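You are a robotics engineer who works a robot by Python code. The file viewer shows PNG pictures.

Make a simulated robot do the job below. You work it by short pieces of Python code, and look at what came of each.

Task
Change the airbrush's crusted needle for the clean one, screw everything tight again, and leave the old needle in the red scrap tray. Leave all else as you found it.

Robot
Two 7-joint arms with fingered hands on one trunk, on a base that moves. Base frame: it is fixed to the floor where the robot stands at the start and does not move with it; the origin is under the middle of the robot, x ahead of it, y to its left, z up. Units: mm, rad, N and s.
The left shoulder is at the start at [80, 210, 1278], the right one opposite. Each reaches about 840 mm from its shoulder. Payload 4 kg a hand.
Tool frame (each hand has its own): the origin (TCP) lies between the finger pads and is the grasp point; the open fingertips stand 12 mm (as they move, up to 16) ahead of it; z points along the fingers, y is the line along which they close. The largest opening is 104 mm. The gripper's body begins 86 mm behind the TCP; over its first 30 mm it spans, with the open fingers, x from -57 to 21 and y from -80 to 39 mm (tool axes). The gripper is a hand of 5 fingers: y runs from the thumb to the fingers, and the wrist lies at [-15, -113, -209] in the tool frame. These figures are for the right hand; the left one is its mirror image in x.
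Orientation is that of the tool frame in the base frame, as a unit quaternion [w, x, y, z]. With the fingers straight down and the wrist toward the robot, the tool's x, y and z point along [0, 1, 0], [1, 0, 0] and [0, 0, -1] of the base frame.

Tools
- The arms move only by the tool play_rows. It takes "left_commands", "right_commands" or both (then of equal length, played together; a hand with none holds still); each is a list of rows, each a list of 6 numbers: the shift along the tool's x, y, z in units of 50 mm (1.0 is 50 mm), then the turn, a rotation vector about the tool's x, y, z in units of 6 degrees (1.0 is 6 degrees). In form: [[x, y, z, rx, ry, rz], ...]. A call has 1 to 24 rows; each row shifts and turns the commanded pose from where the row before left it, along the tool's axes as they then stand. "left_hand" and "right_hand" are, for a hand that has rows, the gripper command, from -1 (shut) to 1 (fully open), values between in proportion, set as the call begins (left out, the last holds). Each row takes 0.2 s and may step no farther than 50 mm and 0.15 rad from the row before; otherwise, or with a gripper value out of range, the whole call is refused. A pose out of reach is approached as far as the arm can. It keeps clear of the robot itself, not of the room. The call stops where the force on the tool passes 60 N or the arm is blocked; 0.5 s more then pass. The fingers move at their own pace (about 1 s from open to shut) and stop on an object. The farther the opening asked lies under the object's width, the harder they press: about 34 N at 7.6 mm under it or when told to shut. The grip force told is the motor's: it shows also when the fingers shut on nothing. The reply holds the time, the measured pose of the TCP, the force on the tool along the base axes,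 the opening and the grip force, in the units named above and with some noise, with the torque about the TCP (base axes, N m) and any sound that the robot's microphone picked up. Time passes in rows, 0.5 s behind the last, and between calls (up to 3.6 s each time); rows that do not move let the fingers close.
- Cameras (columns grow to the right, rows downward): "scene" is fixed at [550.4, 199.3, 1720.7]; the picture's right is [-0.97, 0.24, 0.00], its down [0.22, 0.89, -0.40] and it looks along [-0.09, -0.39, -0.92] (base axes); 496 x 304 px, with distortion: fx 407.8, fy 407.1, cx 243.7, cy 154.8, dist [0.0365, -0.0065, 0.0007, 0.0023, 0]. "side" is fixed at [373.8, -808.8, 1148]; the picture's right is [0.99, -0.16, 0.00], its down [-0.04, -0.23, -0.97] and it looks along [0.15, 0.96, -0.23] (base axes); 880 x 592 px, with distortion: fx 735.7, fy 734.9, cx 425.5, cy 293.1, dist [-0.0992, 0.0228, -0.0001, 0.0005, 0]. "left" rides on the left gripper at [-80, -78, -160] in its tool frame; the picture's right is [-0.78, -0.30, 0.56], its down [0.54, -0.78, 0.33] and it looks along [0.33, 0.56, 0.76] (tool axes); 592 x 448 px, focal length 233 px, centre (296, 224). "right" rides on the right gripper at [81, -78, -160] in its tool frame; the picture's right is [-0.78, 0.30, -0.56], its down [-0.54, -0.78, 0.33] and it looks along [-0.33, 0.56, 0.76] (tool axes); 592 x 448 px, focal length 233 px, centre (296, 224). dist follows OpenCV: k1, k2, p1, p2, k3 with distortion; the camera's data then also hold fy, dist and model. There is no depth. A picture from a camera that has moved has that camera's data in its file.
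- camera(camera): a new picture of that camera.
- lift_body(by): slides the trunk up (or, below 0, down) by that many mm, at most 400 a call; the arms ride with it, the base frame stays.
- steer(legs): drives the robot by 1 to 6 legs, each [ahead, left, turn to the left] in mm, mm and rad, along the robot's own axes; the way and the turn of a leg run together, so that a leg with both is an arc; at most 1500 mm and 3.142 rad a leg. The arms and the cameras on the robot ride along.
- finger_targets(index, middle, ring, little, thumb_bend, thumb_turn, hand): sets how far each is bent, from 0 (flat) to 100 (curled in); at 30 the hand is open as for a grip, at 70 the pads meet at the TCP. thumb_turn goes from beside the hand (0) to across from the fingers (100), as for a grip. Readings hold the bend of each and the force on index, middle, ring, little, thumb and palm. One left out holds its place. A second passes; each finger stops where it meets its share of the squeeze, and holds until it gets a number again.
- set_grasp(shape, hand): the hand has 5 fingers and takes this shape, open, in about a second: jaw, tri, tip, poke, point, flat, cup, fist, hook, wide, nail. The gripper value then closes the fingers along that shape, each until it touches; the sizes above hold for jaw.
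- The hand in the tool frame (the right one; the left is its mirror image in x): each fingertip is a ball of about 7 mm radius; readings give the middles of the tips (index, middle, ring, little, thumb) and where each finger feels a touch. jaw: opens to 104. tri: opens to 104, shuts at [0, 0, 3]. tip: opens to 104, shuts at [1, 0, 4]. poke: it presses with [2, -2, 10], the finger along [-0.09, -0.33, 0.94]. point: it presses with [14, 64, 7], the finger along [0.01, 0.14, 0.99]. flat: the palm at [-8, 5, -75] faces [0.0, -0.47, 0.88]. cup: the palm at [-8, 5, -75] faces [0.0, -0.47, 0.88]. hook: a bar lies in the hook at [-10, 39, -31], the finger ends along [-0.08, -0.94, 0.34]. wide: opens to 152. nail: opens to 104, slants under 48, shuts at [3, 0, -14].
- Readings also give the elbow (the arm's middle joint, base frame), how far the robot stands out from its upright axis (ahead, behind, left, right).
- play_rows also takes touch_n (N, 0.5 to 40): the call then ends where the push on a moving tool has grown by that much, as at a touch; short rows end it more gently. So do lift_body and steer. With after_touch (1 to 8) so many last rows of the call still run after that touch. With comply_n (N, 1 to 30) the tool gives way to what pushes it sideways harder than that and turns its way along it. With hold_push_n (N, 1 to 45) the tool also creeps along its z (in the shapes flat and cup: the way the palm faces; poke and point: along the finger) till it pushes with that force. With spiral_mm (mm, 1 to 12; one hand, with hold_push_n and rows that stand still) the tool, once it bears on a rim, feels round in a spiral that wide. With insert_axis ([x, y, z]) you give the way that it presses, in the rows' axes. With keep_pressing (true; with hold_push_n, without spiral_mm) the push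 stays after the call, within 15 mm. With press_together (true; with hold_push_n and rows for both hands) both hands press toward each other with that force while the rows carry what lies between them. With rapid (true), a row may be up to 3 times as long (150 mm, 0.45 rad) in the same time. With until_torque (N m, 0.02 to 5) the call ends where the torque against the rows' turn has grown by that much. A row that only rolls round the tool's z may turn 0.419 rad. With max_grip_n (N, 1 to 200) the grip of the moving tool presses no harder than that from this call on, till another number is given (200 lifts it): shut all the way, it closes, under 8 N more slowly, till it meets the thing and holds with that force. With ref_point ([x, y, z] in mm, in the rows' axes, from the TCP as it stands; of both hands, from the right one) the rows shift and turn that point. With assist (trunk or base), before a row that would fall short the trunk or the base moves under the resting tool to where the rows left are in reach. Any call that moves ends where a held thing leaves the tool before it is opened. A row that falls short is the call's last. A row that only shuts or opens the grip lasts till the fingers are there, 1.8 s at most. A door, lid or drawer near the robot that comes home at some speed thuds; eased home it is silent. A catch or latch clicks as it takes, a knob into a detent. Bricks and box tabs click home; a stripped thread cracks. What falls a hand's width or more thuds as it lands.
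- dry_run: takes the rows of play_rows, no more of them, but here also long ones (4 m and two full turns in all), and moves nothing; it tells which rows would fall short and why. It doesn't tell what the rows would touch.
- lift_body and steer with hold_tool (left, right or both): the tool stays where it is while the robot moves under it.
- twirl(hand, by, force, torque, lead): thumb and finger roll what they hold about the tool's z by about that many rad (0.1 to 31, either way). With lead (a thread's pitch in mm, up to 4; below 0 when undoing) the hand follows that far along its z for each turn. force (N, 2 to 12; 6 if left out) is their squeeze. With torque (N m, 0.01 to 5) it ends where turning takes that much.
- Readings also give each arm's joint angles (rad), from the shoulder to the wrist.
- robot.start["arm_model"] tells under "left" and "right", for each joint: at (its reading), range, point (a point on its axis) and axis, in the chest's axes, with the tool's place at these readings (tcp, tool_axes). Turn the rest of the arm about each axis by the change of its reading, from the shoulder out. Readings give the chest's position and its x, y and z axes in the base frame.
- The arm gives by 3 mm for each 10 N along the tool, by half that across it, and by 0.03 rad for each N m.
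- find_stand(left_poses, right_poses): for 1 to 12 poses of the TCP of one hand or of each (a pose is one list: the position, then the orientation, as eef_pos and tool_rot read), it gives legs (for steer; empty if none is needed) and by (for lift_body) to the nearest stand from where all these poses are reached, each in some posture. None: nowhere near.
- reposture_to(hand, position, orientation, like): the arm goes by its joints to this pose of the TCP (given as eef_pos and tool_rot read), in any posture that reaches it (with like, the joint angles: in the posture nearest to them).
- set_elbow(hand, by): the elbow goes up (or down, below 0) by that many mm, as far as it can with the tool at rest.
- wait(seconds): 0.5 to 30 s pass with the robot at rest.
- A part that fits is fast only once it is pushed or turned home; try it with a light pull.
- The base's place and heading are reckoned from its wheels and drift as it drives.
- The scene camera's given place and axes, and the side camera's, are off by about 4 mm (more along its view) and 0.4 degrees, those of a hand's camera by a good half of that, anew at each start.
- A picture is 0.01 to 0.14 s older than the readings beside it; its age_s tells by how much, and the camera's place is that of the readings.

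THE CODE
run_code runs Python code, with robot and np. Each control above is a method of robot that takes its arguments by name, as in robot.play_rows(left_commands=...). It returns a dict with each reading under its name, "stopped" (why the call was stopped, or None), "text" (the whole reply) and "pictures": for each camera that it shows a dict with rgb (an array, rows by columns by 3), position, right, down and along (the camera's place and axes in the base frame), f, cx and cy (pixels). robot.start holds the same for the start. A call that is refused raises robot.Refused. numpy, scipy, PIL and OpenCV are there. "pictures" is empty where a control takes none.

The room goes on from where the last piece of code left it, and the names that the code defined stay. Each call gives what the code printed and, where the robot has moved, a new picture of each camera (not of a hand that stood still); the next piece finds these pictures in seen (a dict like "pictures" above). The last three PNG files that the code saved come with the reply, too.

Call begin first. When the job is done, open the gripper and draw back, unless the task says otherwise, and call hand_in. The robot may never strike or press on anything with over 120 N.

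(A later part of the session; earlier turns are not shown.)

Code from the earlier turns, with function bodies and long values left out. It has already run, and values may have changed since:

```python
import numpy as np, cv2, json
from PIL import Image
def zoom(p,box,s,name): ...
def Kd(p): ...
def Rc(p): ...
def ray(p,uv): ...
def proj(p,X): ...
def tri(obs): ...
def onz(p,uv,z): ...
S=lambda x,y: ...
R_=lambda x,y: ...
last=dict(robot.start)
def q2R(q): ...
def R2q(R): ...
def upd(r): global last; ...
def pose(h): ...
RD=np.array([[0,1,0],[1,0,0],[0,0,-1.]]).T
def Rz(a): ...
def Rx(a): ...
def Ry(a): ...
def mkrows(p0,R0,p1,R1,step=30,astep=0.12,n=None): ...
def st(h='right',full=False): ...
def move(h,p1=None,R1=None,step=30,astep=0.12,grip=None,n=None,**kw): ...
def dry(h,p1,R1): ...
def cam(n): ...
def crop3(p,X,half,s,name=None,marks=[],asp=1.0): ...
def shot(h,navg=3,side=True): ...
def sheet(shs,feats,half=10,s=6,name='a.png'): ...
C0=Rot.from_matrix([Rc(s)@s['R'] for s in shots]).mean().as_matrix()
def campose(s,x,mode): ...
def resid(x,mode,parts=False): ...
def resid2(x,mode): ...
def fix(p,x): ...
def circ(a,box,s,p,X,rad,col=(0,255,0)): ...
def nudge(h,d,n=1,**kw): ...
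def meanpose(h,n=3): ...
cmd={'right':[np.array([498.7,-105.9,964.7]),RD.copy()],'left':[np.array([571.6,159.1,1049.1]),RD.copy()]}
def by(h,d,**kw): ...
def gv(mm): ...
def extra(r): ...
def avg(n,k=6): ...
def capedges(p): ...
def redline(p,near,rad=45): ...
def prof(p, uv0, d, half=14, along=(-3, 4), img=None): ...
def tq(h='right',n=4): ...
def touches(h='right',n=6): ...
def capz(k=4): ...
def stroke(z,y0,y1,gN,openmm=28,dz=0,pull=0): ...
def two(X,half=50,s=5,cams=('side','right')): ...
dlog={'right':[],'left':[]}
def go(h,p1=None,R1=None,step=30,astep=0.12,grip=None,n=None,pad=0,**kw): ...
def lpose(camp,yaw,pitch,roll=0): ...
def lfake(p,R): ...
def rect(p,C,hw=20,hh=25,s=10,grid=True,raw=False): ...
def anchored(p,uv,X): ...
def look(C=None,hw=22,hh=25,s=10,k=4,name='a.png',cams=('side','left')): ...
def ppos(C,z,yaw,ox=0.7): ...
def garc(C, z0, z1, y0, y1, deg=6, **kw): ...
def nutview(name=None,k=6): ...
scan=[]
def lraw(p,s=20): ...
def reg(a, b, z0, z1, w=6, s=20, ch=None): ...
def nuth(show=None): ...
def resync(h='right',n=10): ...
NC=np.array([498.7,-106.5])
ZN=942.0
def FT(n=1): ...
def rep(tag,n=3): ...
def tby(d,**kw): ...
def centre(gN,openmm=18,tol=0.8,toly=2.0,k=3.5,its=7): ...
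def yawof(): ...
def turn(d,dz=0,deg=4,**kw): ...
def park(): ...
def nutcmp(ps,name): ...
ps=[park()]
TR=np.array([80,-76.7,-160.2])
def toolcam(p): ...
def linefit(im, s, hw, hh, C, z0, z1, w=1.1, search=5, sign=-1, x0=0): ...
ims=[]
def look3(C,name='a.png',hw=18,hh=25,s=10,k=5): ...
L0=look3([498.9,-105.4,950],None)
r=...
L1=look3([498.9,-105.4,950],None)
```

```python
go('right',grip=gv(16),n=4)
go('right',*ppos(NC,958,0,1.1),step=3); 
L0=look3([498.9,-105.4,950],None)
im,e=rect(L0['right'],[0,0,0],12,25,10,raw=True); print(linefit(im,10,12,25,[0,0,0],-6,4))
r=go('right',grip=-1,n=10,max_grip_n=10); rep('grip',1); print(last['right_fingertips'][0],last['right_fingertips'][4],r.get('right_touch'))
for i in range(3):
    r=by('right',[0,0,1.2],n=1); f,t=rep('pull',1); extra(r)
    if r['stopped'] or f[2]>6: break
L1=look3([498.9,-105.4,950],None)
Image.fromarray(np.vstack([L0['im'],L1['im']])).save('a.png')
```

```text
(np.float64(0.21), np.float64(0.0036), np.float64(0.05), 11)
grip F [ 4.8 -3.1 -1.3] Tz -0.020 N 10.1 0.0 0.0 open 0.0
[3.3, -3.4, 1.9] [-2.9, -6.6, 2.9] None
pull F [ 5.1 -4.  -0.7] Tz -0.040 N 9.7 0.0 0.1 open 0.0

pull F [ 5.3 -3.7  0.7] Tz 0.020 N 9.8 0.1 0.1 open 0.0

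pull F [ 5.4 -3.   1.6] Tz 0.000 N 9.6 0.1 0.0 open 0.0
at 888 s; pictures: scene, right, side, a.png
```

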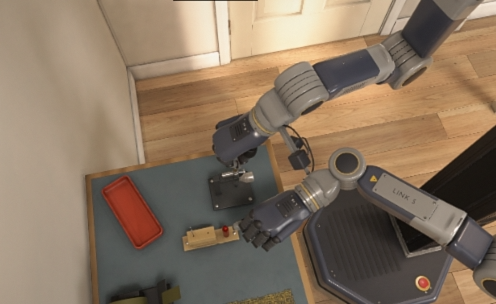

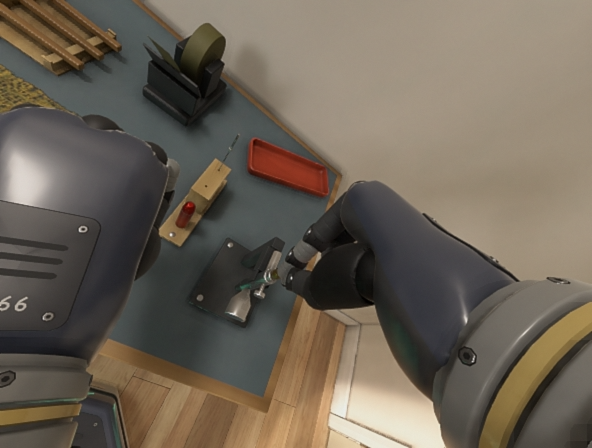

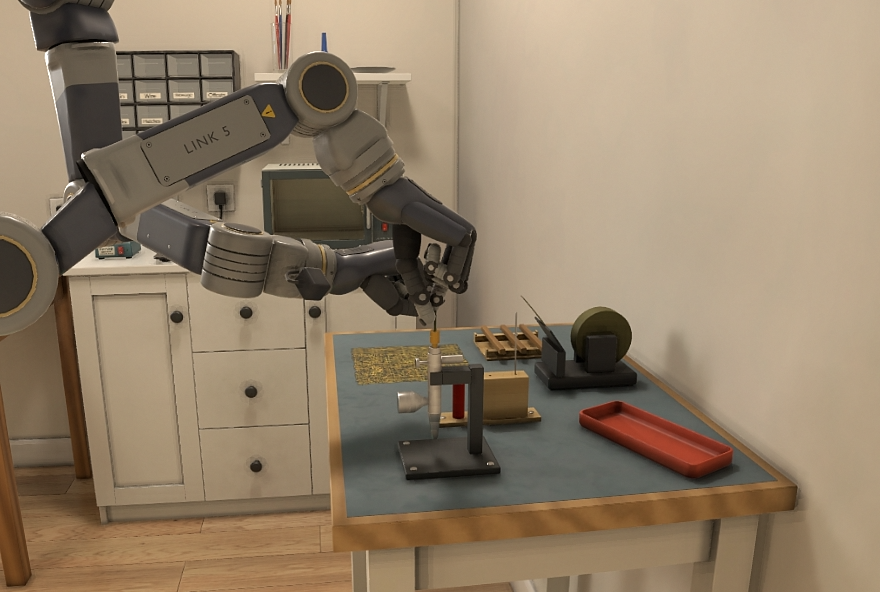

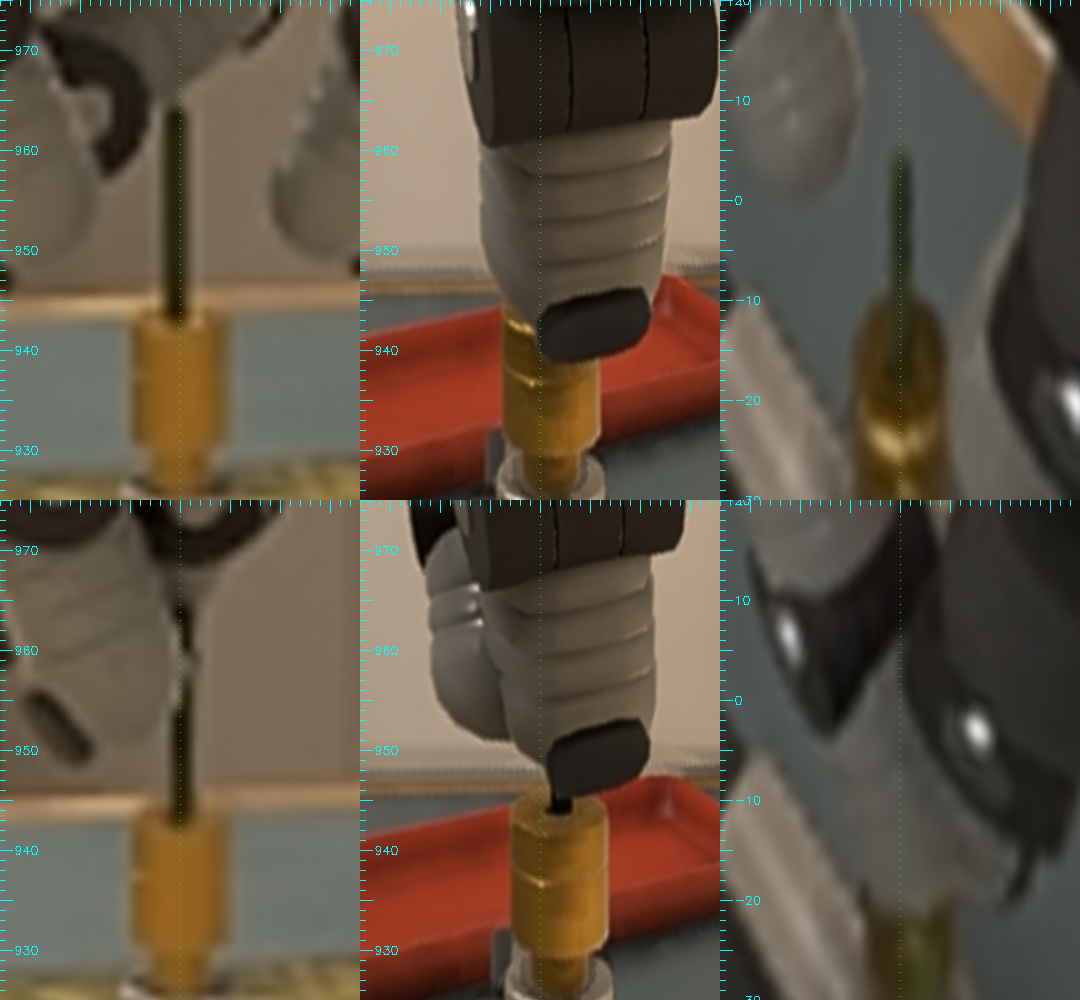

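```python
tby([3,0,0],grip=gv(20),pad=5); st()
go('right',*ppos(NC,1010,0,1.1),step=8)
def RS(az,tilt=90):
    # fingers pointing to azimuth az (deg), tool x up
    return Rz(az-90)@Rx(tilt)@RD
print(RS(90).round(2))
L=look([498.9,-105.4,945],name='a.png')
for az in (60,90,120):
    print(az,dry('right',[499,-170,1000],RS(az)))
```

```text
right t 889.4 p [ 499.2 -104.8  962.9] zax [ 0.  0. -1.] yax [1.    0.003 0.   ] F [0.0, 0.4, -0.1] T [0.02, -0.04, -0.05] open 21.2 grip 0.2 stop None
[[ 0.  1.  0.]
 [ 0.  0.  1.]
 [ 1.  0. -0.]]
60 every row is in reach
right fingertips at the last pose, as now bent (base frame): [[516.0, -175.0, 999.0], [472.0, -209.0, 990.0], [465.0, -215.0, 974.0], [461.0, -220.0, 963.0], [485.0, -159.0, 999.0]]
90 every row is in reach
right fingertips at the last pose, as now bent (base frame): [[516.0, -166.0, 999.0], [495.0, -217.0, 990.0], [492.0, -226.0, 974.0], [491.0, -232.0, 963.0], [481.0, -167.0, 999.0]]
120 every row is in reach
right fingertips at the last pose, as now bent (base frame): [[512.0, -158.0, 999.0], [519.0, -213.0, 990.0], [521.0, -222.0, 974.0], [523.0, -228.0, 963.0], [482.0, -177.0, 999.0]]
at 891 s; pictures: scene, right, side, a.png
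```

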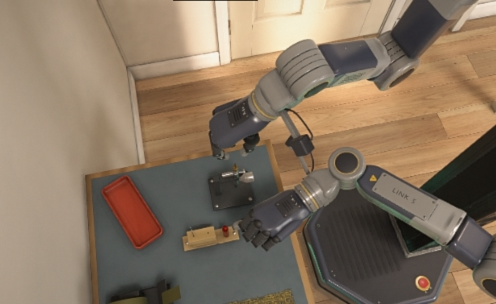

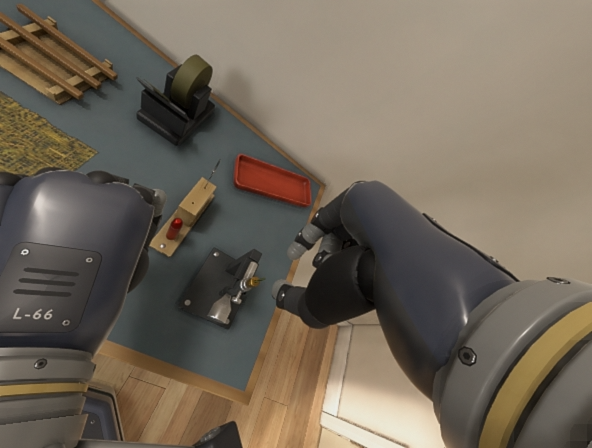

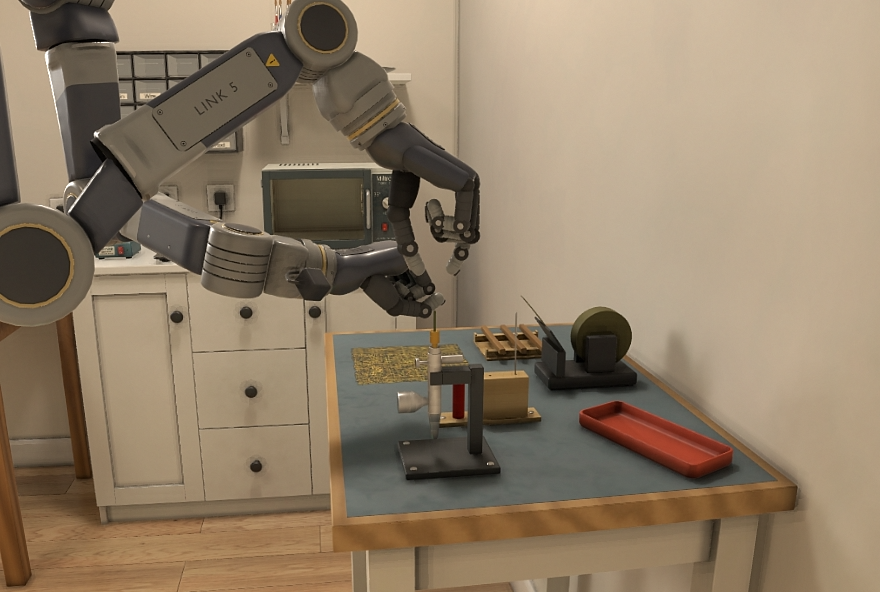

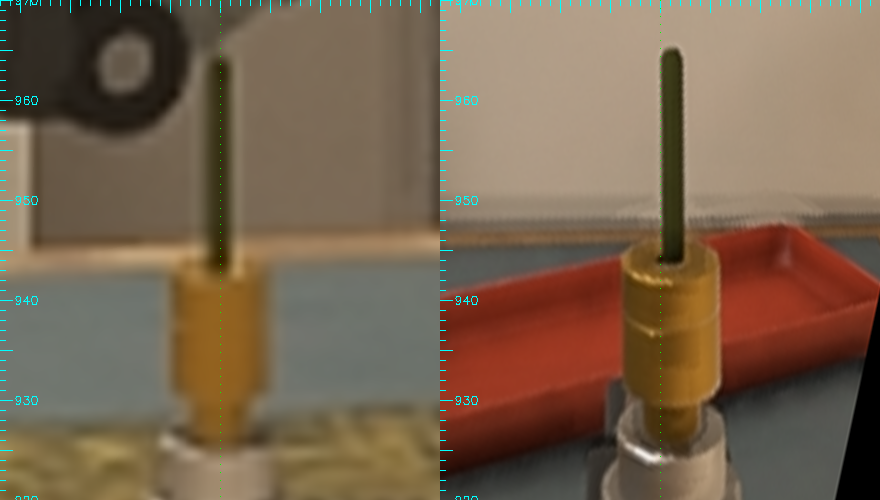

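```python
go('right',[499,-180,1030],RD,step=20)
r=go('right',[499,-180,1010],RS(75),astep=0.09); st(full=True); extra(r); print(last['right_elbow'])
dlog['right'][:]=dlog['right'][-1:]
r=go('right',[490,-150,960],RS(75),step=10,touch_n=4); st(full=True); print(last['right_elbow'])
```

```text
right t 897.3 p [ 500.1 -179.6 1008.8] zax [0.261 0.965 0.001] yax [ 0.965 -0.261  0.001] F [0.0, 0.4, 0.0] T [0.0, 0.03, 0.01] open 21.2 grip 0.1 stop None
  tips [[0.3, 17.5, 3.4], [-8.9, -4.3, -46.9], [-25.3, -6.4, -56.5], [-35.8, -7.9, -62.7], [0.2, -18.1, 3.3]] ff [0.0, 0.1, 0.0, 0.0, 0.1, 0.0] bend [62.0, 93.0, 95.0, 96.0, 62.0, 100.0] j [0.382, 0.042, 0.131, 1.33, 1.651, -1.183, -0.22]

[73.7, -204.8, 1033.2]
right t 900.1 p [ 490.1 -148.6  959.7] zax [0.261 0.965 0.001] yax [ 0.965 -0.261  0.001] F [0.2, 0.5, 0.2] T [0.01, 0.01, 0.0] open 21.2 grip 0.1 stop None
  tips [[0.3, 17.5, 3.4], [-8.9, -4.3, -46.9], [-25.3, -6.4, -56.5], [-35.8, -7.9, -62.7], [0.2, -18.1, 3.3]] ff [0.1, 0.0, 0.0, 0.0, 0.0, 0.1] bend [62.0, 93.0, 95.0, 96.0, 62.0, 100.0] j [0.333, 0.007, 0.094, 1.19, 1.761, -1.124, -0.419]
[63.3, -201.4, 1034.4]
at 900 s; pictures: scene, right, side
```

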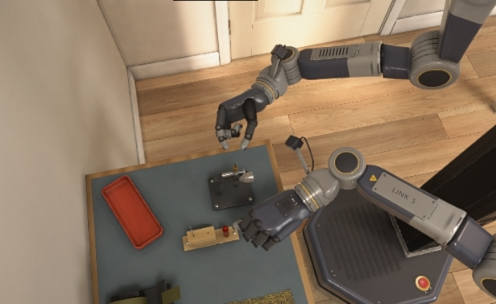

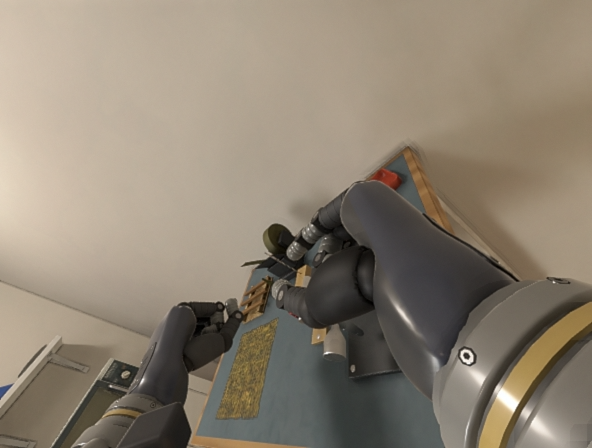

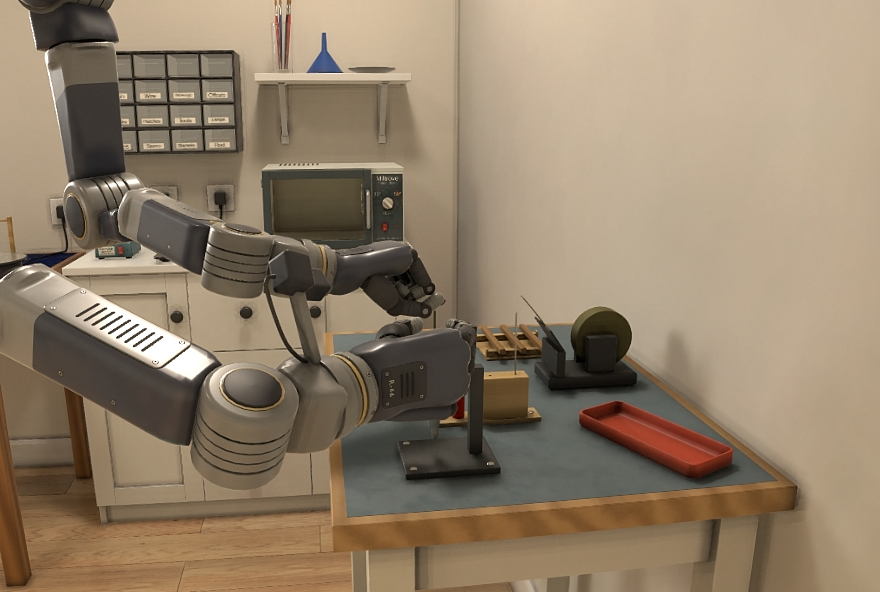

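```python
PO=np.array([0.7,0,3.4])
def spos(C,az,back=0):
    R=RS(az); return np.array(C,float)-R@(PO+[0,0,back]),R
NUT=np.array([498.7,-106.3,936.8])
r=go('right',*spos(NUT+[0,0,15],70,35),step=10,touch_n=3)
r=go('right',*spos(NUT,70,25),step=5,touch_n=3); st()
r=go('right',*spos(NUT,70,0),step=3,touch_n=2.5); st(full=True)
def look4(C,name='a.png',hw=24,hh=22,s=8,k=4):
    L=look(C,hw,hh,s,k,None); v=avg('right',k); L['rightraw']=v
    a=np.array(Image.fromarray(v['rgb']).crop((262,243,312,293)).resize((2*hh*s,2*hh*s),Image.BICUBIC))
    L['im']=np.hstack([L['im'],np.rot90(a,-1)])
    if name: Image.fromarray(L['im']).save(name)
    return L
L=look4([498.9,-105.4,942])
```

```text
right t 902.3 p [ 490.4 -133.8  936.2] zax [ 0.339  0.941 -0.   ] yax [ 0.941 -0.339 -0.002] F [0.5, 0.4, 0.0] T [-0.02, -0.01, -0.02] open 21.2 grip 0.1 stop None
right t 904.5 p [ 498.9 -109.9  936.2] zax [ 0.339  0.941 -0.   ] yax [ 0.941 -0.339 -0.002] F [-0.8, -0.7, 0.0] T [0.01, 0.0, 0.0] open 21.2 grip 0.1 stop None
  tips [[0.3, 17.5, 3.4], [-8.9, -4.3, -46.9], [-25.3, -6.4, -56.5], [-35.8, -7.9, -62.7], [0.2, -18.1, 3.3]] ff [0.1, 0.0, 0.1, 0.0, 0.0, 0.1] bend [62.0, 93.0, 95.0, 96.0, 62.0, 100.0] j [0.251, -0.042, -0.017, 1.155, 1.967, -0.906, -0.595]
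at 904 s; pictures: scene, right, side, a.png
```

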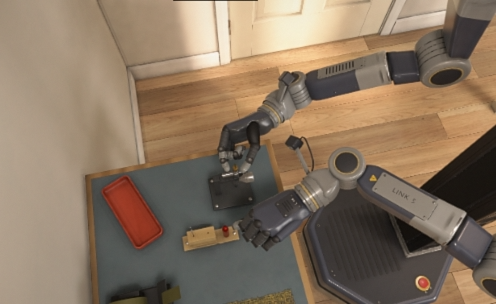

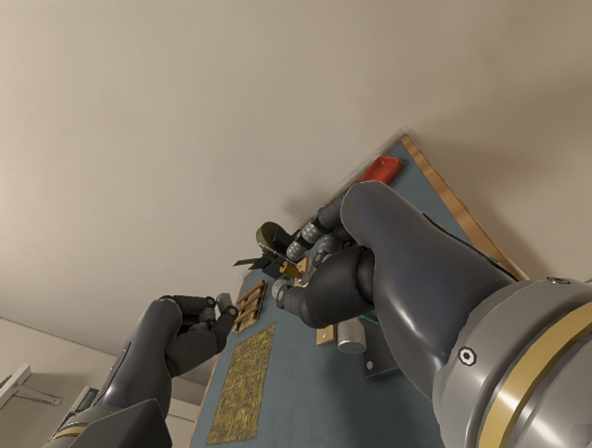

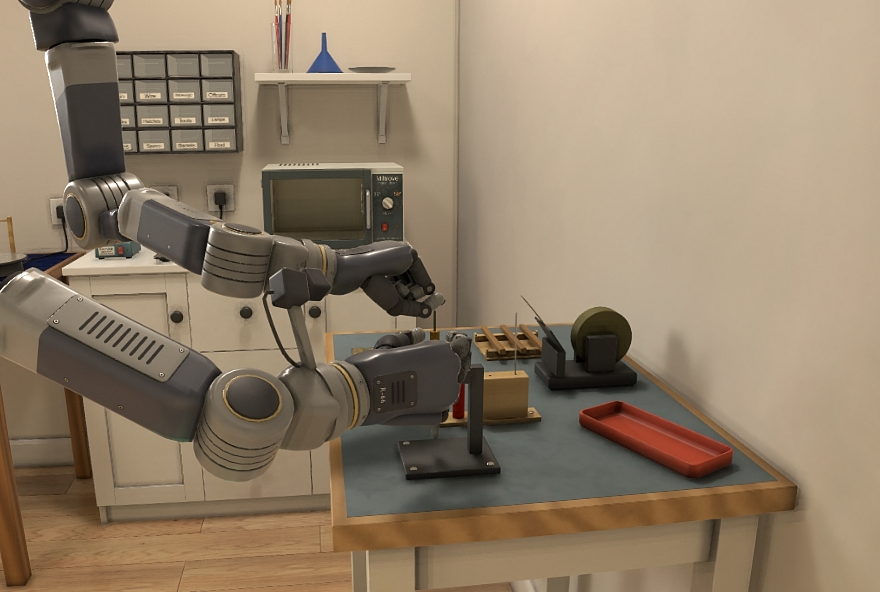

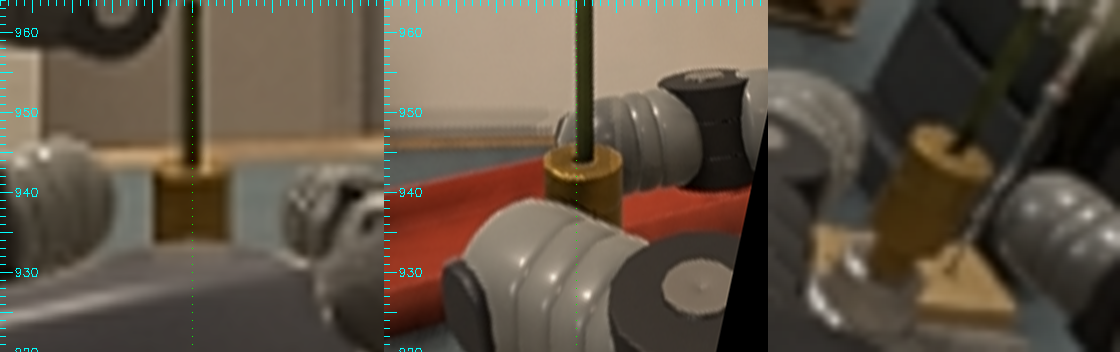

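```python
r=go('right',grip=-1,n=10,max_grip_n=10); rep('grip',3); print(last['right_fingertips'][0],last['right_fingertips'][4],touches(n=4))
L=look4([498.9,-105.4,942])
```

```text
grip F [0.2 0.4 0.3] Tz 0.007 N 9.7 9.0 8.5 open 5.8
[1.8, 7.9, 3.7] [1.2, -10.5, 3.1] ([[1.6, 4.0, 4.3], [1.4, -5.2, 1.8]], 'Ttool', array([-0.012,  0.   ,  0.013]), 'Ftool', array([0. , 0.2, 0.4]), 'open', 6.4, 10.1)
at 911 s; pictures: scene, right, side, a.png
```

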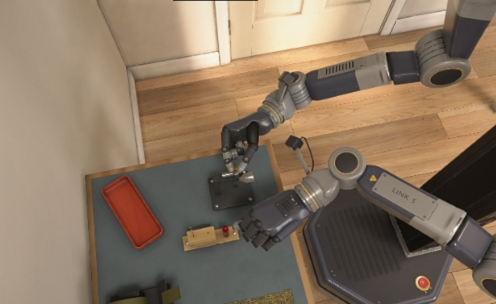

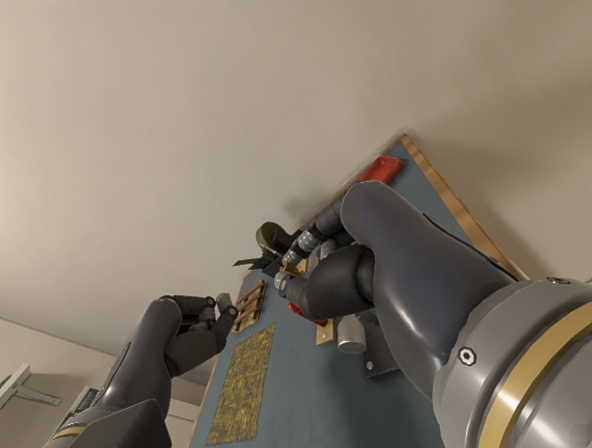

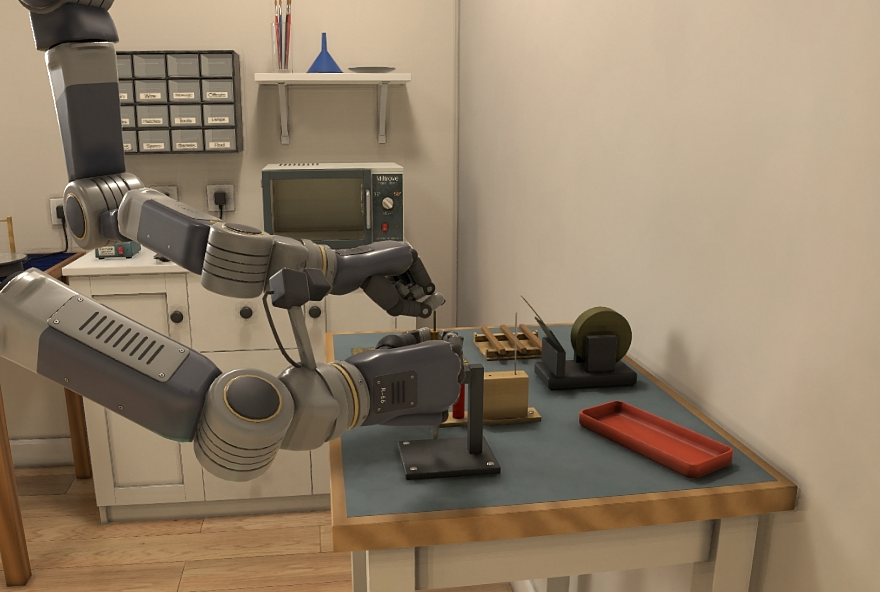

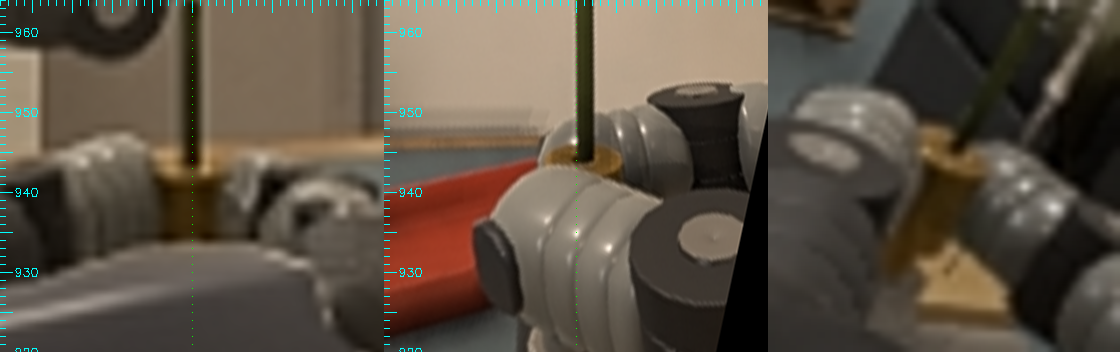

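```python
def azof(): R=cmd['right'][1]; return np.degrees(np.arctan2(R[1,2],R[0,2]))
def sturn(d,deg=3,dz=0,**kw):
    p0,R0=cmd['right']; C=p0+R0@PO; n=max(1,int(np.ceil(abs(d)/deg))); rows=[]; pa,Ra=p0,R0
    for i in range(1,n+1):
        R1=Rz(d*i/n)@R0; p1=C+[0,0,dz*i/n]-R1@PO; rows+=mkrows(pa,Ra,p1,R1,n=1); pa,Ra=p1,R1
    r=upd(robot.play_rows(right_commands=rows,**kw))
    if r['stopped']: print('STOP',r['stopped']); pm,Rm=pose('right'); cmd['right']=[pm-np.mean(dlog['right'][-6:],0),Rm]
    else: cmd['right']=[pa,Ra]
    if any(w in r['text'] for w in ('sound','click','crack','thud')): extra(r)
    return r
def srep(tag,n=6):
    f,t=FT(n); tn=t[0]-(PO[1]*f[2]-PO[2]*f[1]*1.0)/1000; ff=last['right_finger forces']
    print(tag,'az %.0f'%azof(),'F',f.round(1),'Tnut %.3f'%tn,'N',last['right_grasp_force'],ff[0],ff[4],'open',last['right_opening'],last['right_fingertips'][0],last['right_fingertips'][4]); return f,tn
r=go('right',grip=-1,n=4,max_grip_n=20); srep('20N',8)
for i in range(7):
    sturn(4); f,t=srep('turn',8)
    if np.abs(f).max()>8 or min(last['right_finger forces'][0],last['right_finger forces'][4])<1: break
L=look4([498.9,-105.4,942])
```

```text
20N az 70 F [0.  0.1 0.5] Tnut -0.040 N 20.5 18.4 18.4 open 4.8 [2.0, 6.5, 2.9] [0.7, -9.4, 2.0]
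turn az 74 F [0.3 2.2 0.2] Tnut -0.047 N 19.9 19.7 17.2 open 5.0 [1.1, 7.8, 4.3] [-0.5, -10.1, 2.0]
turn az 78 F [0.2 0.2 0.4] Tnut -0.053 N 20.0 17.9 18.2 open 5.0 [1.1, 7.8, 4.3] [-0.5, -10.1, 2.0]
turn az 82 F [-0.   1.9  0.6] Tnut -0.031 N 20.0 18.6 17.0 open 5.0 [1.9, 8.8, 3.8] [-0.5, -10.1, 2.0]
turn az 86 F [0.1 0.  0.5] Tnut -0.009 N 20.1 17.9 17.8 open 5.0 [2.5, 6.6, 4.1] [1.6, -9.8, 2.4]
turn az 90 F [-0.   1.7  0.7] Tnut -0.002 N 20.0 18.7 16.4 open 4.5 [0.8, 6.8, 4.5] [1.6, -9.8, 2.4]
turn az 94 F [0.1 1.3 0.5] Tnut -0.003 N 19.8 18.7 17.4 open 4.6 [0.8, 6.8, 4.5] [-0.2, -9.5, 1.7]
turn az 98 F [ 1.4 -0.1 -0. ] Tnut -0.000 N 19.6 18.2 18.2 open 4.6 [0.8, 6.8, 4.5] [-0.2, -9.5, 1.7]
at 949 s; pictures: scene, right, side, a.png
```

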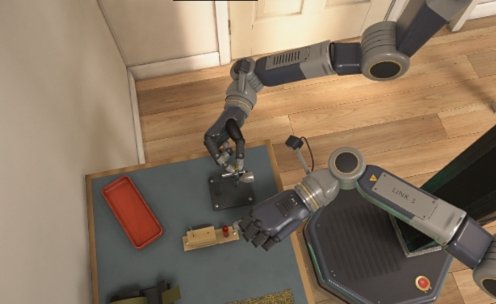

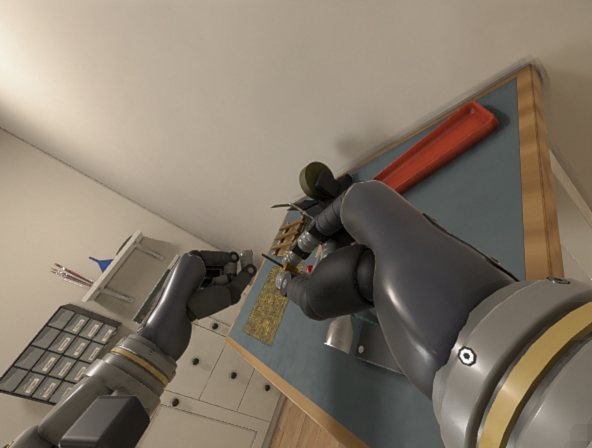

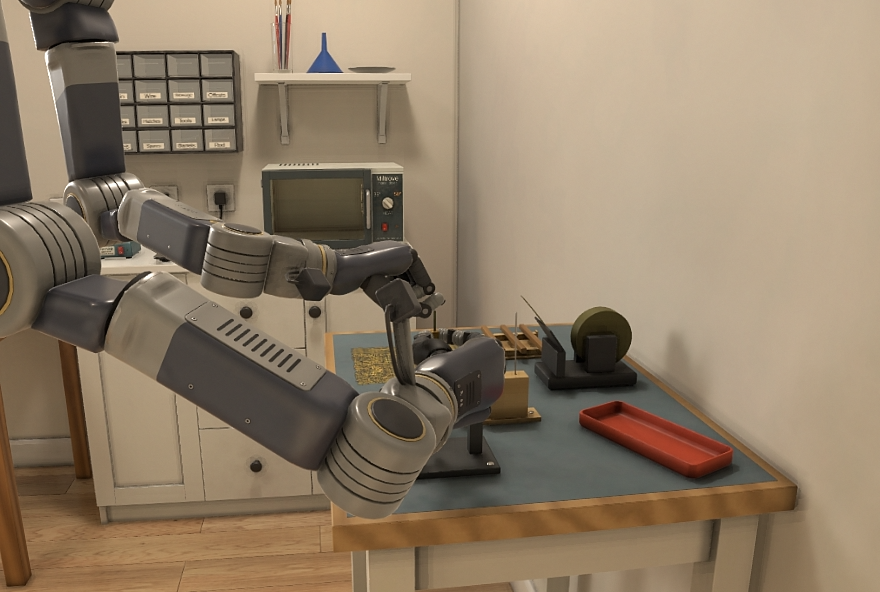

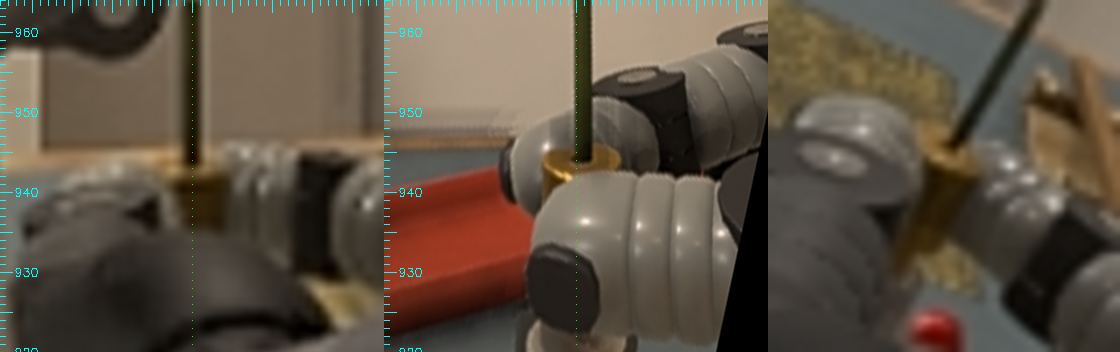

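```python
def sopen(mm=20): return go('right',grip=gv(mm),n=4)
def sgo(C,az,**kw):
    # swing about the pinch point to az, then to C
    d=az-azof()
    if abs(d)>0.1: sturn(d,deg=6)
    return go('right',*spos(C,az),step=5,**kw)
nutturn=22
for k in range(3):
    sopen(); resync(n=3) if False else None
    sgo(NUT,54); print(dlog['right'][-1].round(1))
    go('right',grip=-1,n=10,max_grip_n=10); srep('grip',2)
    sturn(46,deg=4); nutturn+=46; f,t=srep('end',6)
sopen(24); go('right',*spos(NUT,100,25),step=5); st()
nuth('a.png');
```

```text
[0.7 0.3 0.2]
grip az 54 F [-0.2  2.2  0.9] Tnut -0.008 N 10.1 10.5 8.8 open 4.3 [0.6, 8.8, 4.3] [-0.4, -10.3, 4.2]
end az 100 F [0.1 0.2 0.8] Tnut 0.012 N 10.4 9.7 9.6 open 2.1 [0.5, 8.4, 4.8] [-0.4, -10.7, 2.9]
[-0.7  0.4  1. ]
grip az 54 F [-0.3  2.  -0.1] Tnut 0.007 N 9.5 11.8 10.0 open 2.1 [0.6, 7.8, 5.3] [0.2, -10.6, 2.9]
end az 100 F [-0.1  0.8  0.8] Tnut -0.012 N 10.2 11.1 10.0 open 2.5 [0.6, 7.8, 5.3] [0.2, -10.6, 2.9]
[ 1.1 -0.2  0.8]
grip az 54 F [-0.1 -0.8  1.4] Tnut 0.012 N 9.4 9.3 10.0 open 5.0 [1.8, 9.9, 3.6] [1.3, -9.5, 2.3]
end az 100 F [-0.1 -0.2  1.4] Tnut 0.001 N 10.4 9.1 9.3 open 3.2 [0.4, 8.2, 3.8] [0.7, -10.7, 3.0]
right t 996.0 p [ 505.2 -134.1  936.6] zax [-0.173  0.985  0.002] yax [0.985 0.173 0.   ] F [0.8, 0.5, -0.1] T [0.02, 0.04, -0.03] open 22.0 grip 0.0 stop None
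body [0.9 0.8] nut bottom [-0.1  0.3] nut upper [-0.05  0.35] tail [ 0.  -0.2]
at 996 s; pictures: scene, right, side, a.png
```

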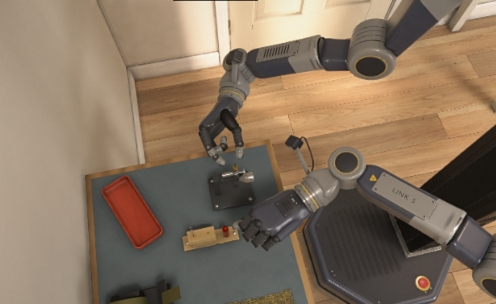

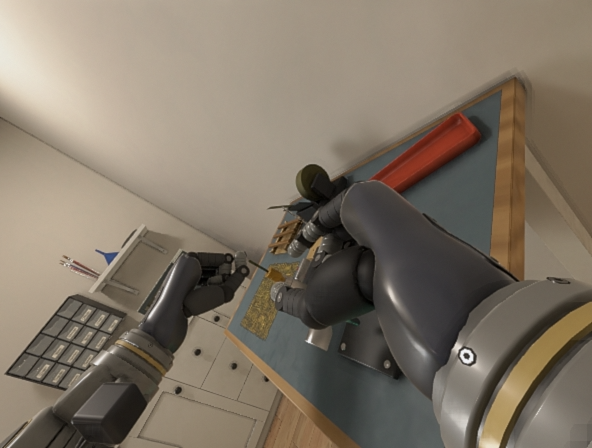

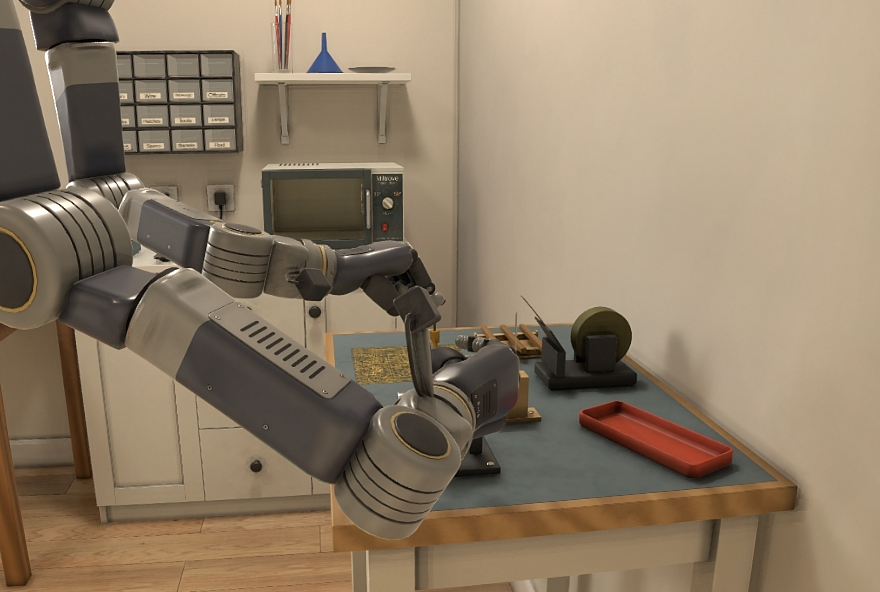

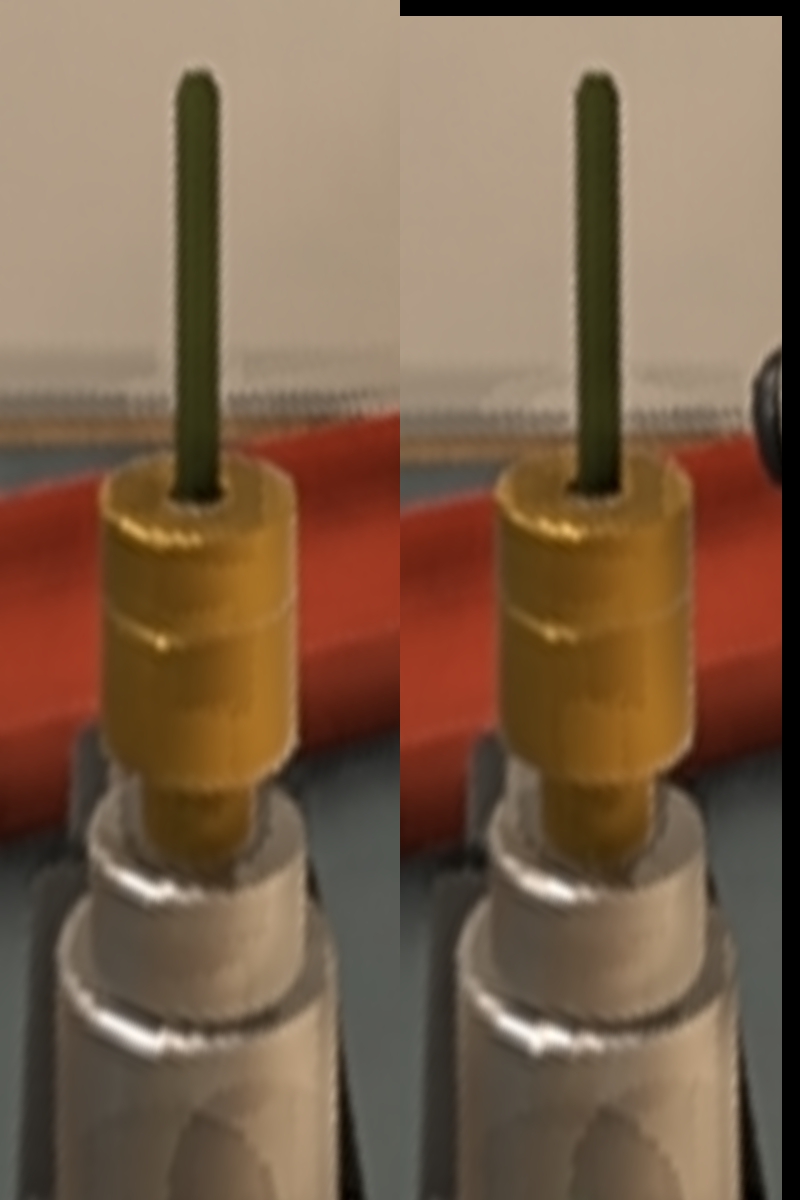

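```python
TAIL=np.array([498.7,-106.4,955.5])
go('right',*spos(TAIL,100,25),step=6); sturn(-20,deg=5); go('right',*spos(TAIL,80,20),step=5,grip=gv(16))
r=go('right',*spos(TAIL,80,0),step=3,touch_n=2); st()
L0=look4([498.9,-105.4,952],None)
r=go('right',grip=-1,n=12,max_grip_n=6); srep('grip',2); print(touches(n=3))
L1=look4([498.9,-105.4,952],None)
for i in range(4):
    r=by('right',[0,0,1.5],n=1); f,t=srep('pull',1); extra(r)
    if r['stopped'] or f[0]<-4.5: break
L2=look4([498.9,-105.4,952],None)
Image.fromarray(np.vstack([L0['im'],L1['im'],L2['im']])).save('a.png')
```

```text
right t 1001.0 p [ 498.7 -110.1  955.3] zax [0.172 0.985 0.003] yax [ 0.985 -0.172 -0.001] F [-0.5, -0.4, -0.7] T [0.0, 0.01, 0.0] open 14.9 grip 0.1 stop None
grip az 80 F [-0.3  0.8  1.6] Tnut 0.008 N 5.5 6.5 5.4 open 0.1 [2.4, 4.6, 3.7] [-0.2, -8.1, 3.2]
([[1.1, -0.4, 2.9], [0.1, -2.3, 1.9]], 'Ttool', array([-0.013, -0.01 ,  0.002]), 'Ftool', array([-0. ,  0.9,  1.7]), 'open', 0.1, 5.8)
pull az 80 F [-0.9  0.7  1.8] Tnut 0.032 N 6.2 6.0 5.4 open 0.1 [2.7, 4.2, 3.9] [-0.2, -8.1, 3.2]
right_touch: [[1.6, 0.4, 1.9], -, -, -, [0.3, -1.5, 1.5]]
pull az 80 F [-2.9  0.3  1.9] Tnut -0.009 N 5.6 5.9 5.2 open 0.1 [2.7, 4.2, 3.9] [-1.5, -8.4, 2.8]
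right_touch: [[1.5, -0.3, 1.4], -, -, -, [-0.1, -2.4, 2.1]]
pull az 80 F [-2.8  0.7  2.1] Tnut 0.003 N 5.8 5.5 4.8 open 0.1 [2.7, 4.2, 3.9] [0.4, -7.9, 3.1]
right_touch: [[2.5, 0.8, 0.9], -, -, -, [0.1, -1.6, 1.0]]
pull az 80 F [-2.6  0.5  3.1] Tnut 0.032 N 6.0 5.3 4.7 open 0.1 [2.7, 4.2, 3.9] [0.4, -7.9, 3.1]
right_touch: [[1.9, 0.1, 0.8], -, -, -, [1.3, -2.3, 0.4]]
at 1010 s; pictures: scene, right, side, a.png
```

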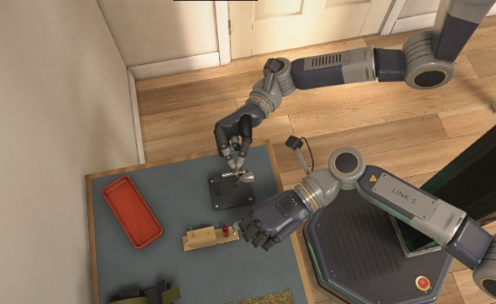

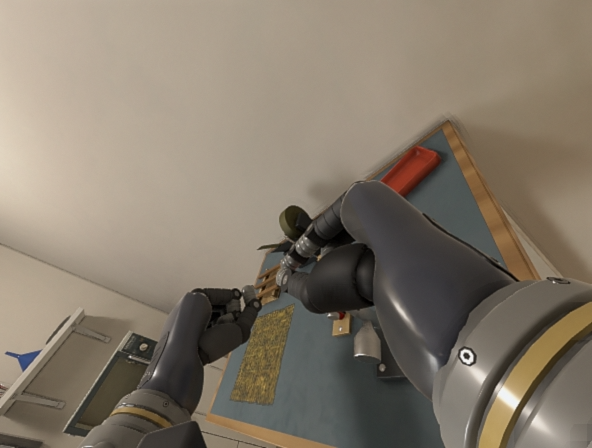

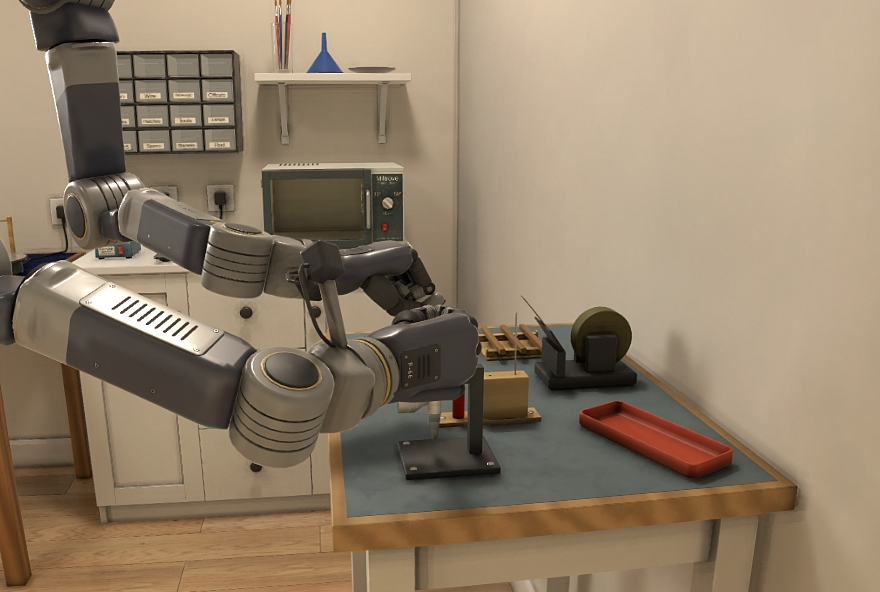

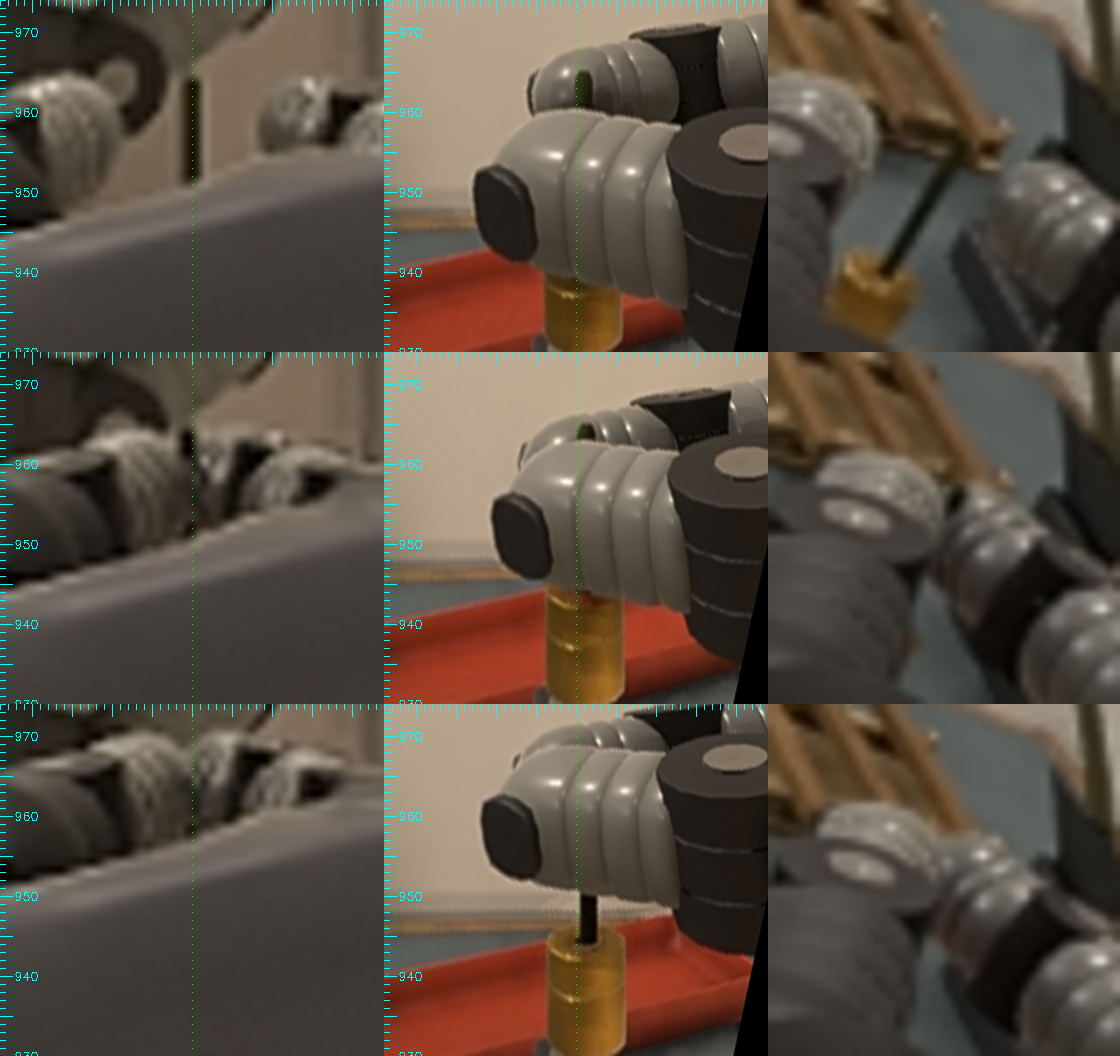

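```python
sopen(20); go('right',*spos(TAIL,80,20),step=5); go('right',*spos(NUT,80,20),step=5)
NUT=np.array([498.7,-106.6,937.0])
r=go('right',*spos(NUT,80,0),step=3,touch_n=2.5)
for k in range(4):
    sopen(); sgo(NUT,54); print(dlog['right'][-1].round(1))
    go('right',grip=-1,n=10,max_grip_n=10); srep('grip',2)
    r=sturn(46,deg=4); nutturn+=46; f,t=srep('end',8)
    if t<-0.03: break
sopen(24); go('right',*spos(NUT,100,25),step=5); st(); print(nutturn)
nuth('a.png');
```

```text
[0.1 0.3 0. ]
grip az 54 F [-0.  -2.3  0.7] Tnut 0.032 N 10.3 7.4 9.8 open 7.2 [1.4, 8.4, 3.2] [1.1, -9.6, 2.9]
end az 100 F [ 0.  -0.9  1.1] Tnut -0.003 N 9.8 7.2 9.1 open 4.4 [1.2, 10.0, 3.8] [0.9, -9.1, 2.2]
[0.3 0.1 0.3]
grip az 54 F [0.1 0.4 0.4] Tnut -0.019 N 10.1 10.4 9.5 open 2.0 [2.1, 7.8, 5.3] [0.2, -9.8, 3.1]
end az 100 F [-0.1  2.1  0.8] Tnut 0.002 N 10.2 11.2 9.2 open 2.1 [2.3, 8.7, 5.2] [1.3, -9.2, 3.0]
[0.5 0.2 0.5]
grip az 54 F [ 0.3 -0.6 -0. ] Tnut -0.002 N 10.3 8.9 9.5 open 4.0 [0.6, 8.6, 4.0] [-0.1, -10.1, 3.2]
end az 100 F [0.7 0.8 1. ] Tnut 0.004 N 9.9 9.9 9.2 open 5.2 [0.6, 8.6, 4.0] [-0.1, -10.1, 3.2]
[ 0.6 -0.9  1. ]
grip az 54 F [-0.2  0.   0.1] Tnut -0.010 N 9.9 9.9 10.0 open 4.1 [0.5, 9.2, 3.6] [-1.1, -10.0, 3.3]
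end az 100 F [0.  0.5 1.1] Tnut -0.010 N 10.5 10.3 9.5 open 4.1 [0.5, 9.2, 3.6] [0.0, -9.2, 3.0]
right t 1080.0 p [ 502.1 -136.   936.1] zax [-0.166  0.986  0.003] yax [ 0.986  0.166 -0.005] F [0.8, 0.0, 0.0] T [0.0, 0.0, 0.03] open 23.3 grip 0.0 stop None
344
body [0.9  0.85] nut bottom [-0.1  0.6] nut upper [-0.15  0.65] tail [-0.15 -0.25]
at 1080 s; pictures: scene, right, side, a.png
```

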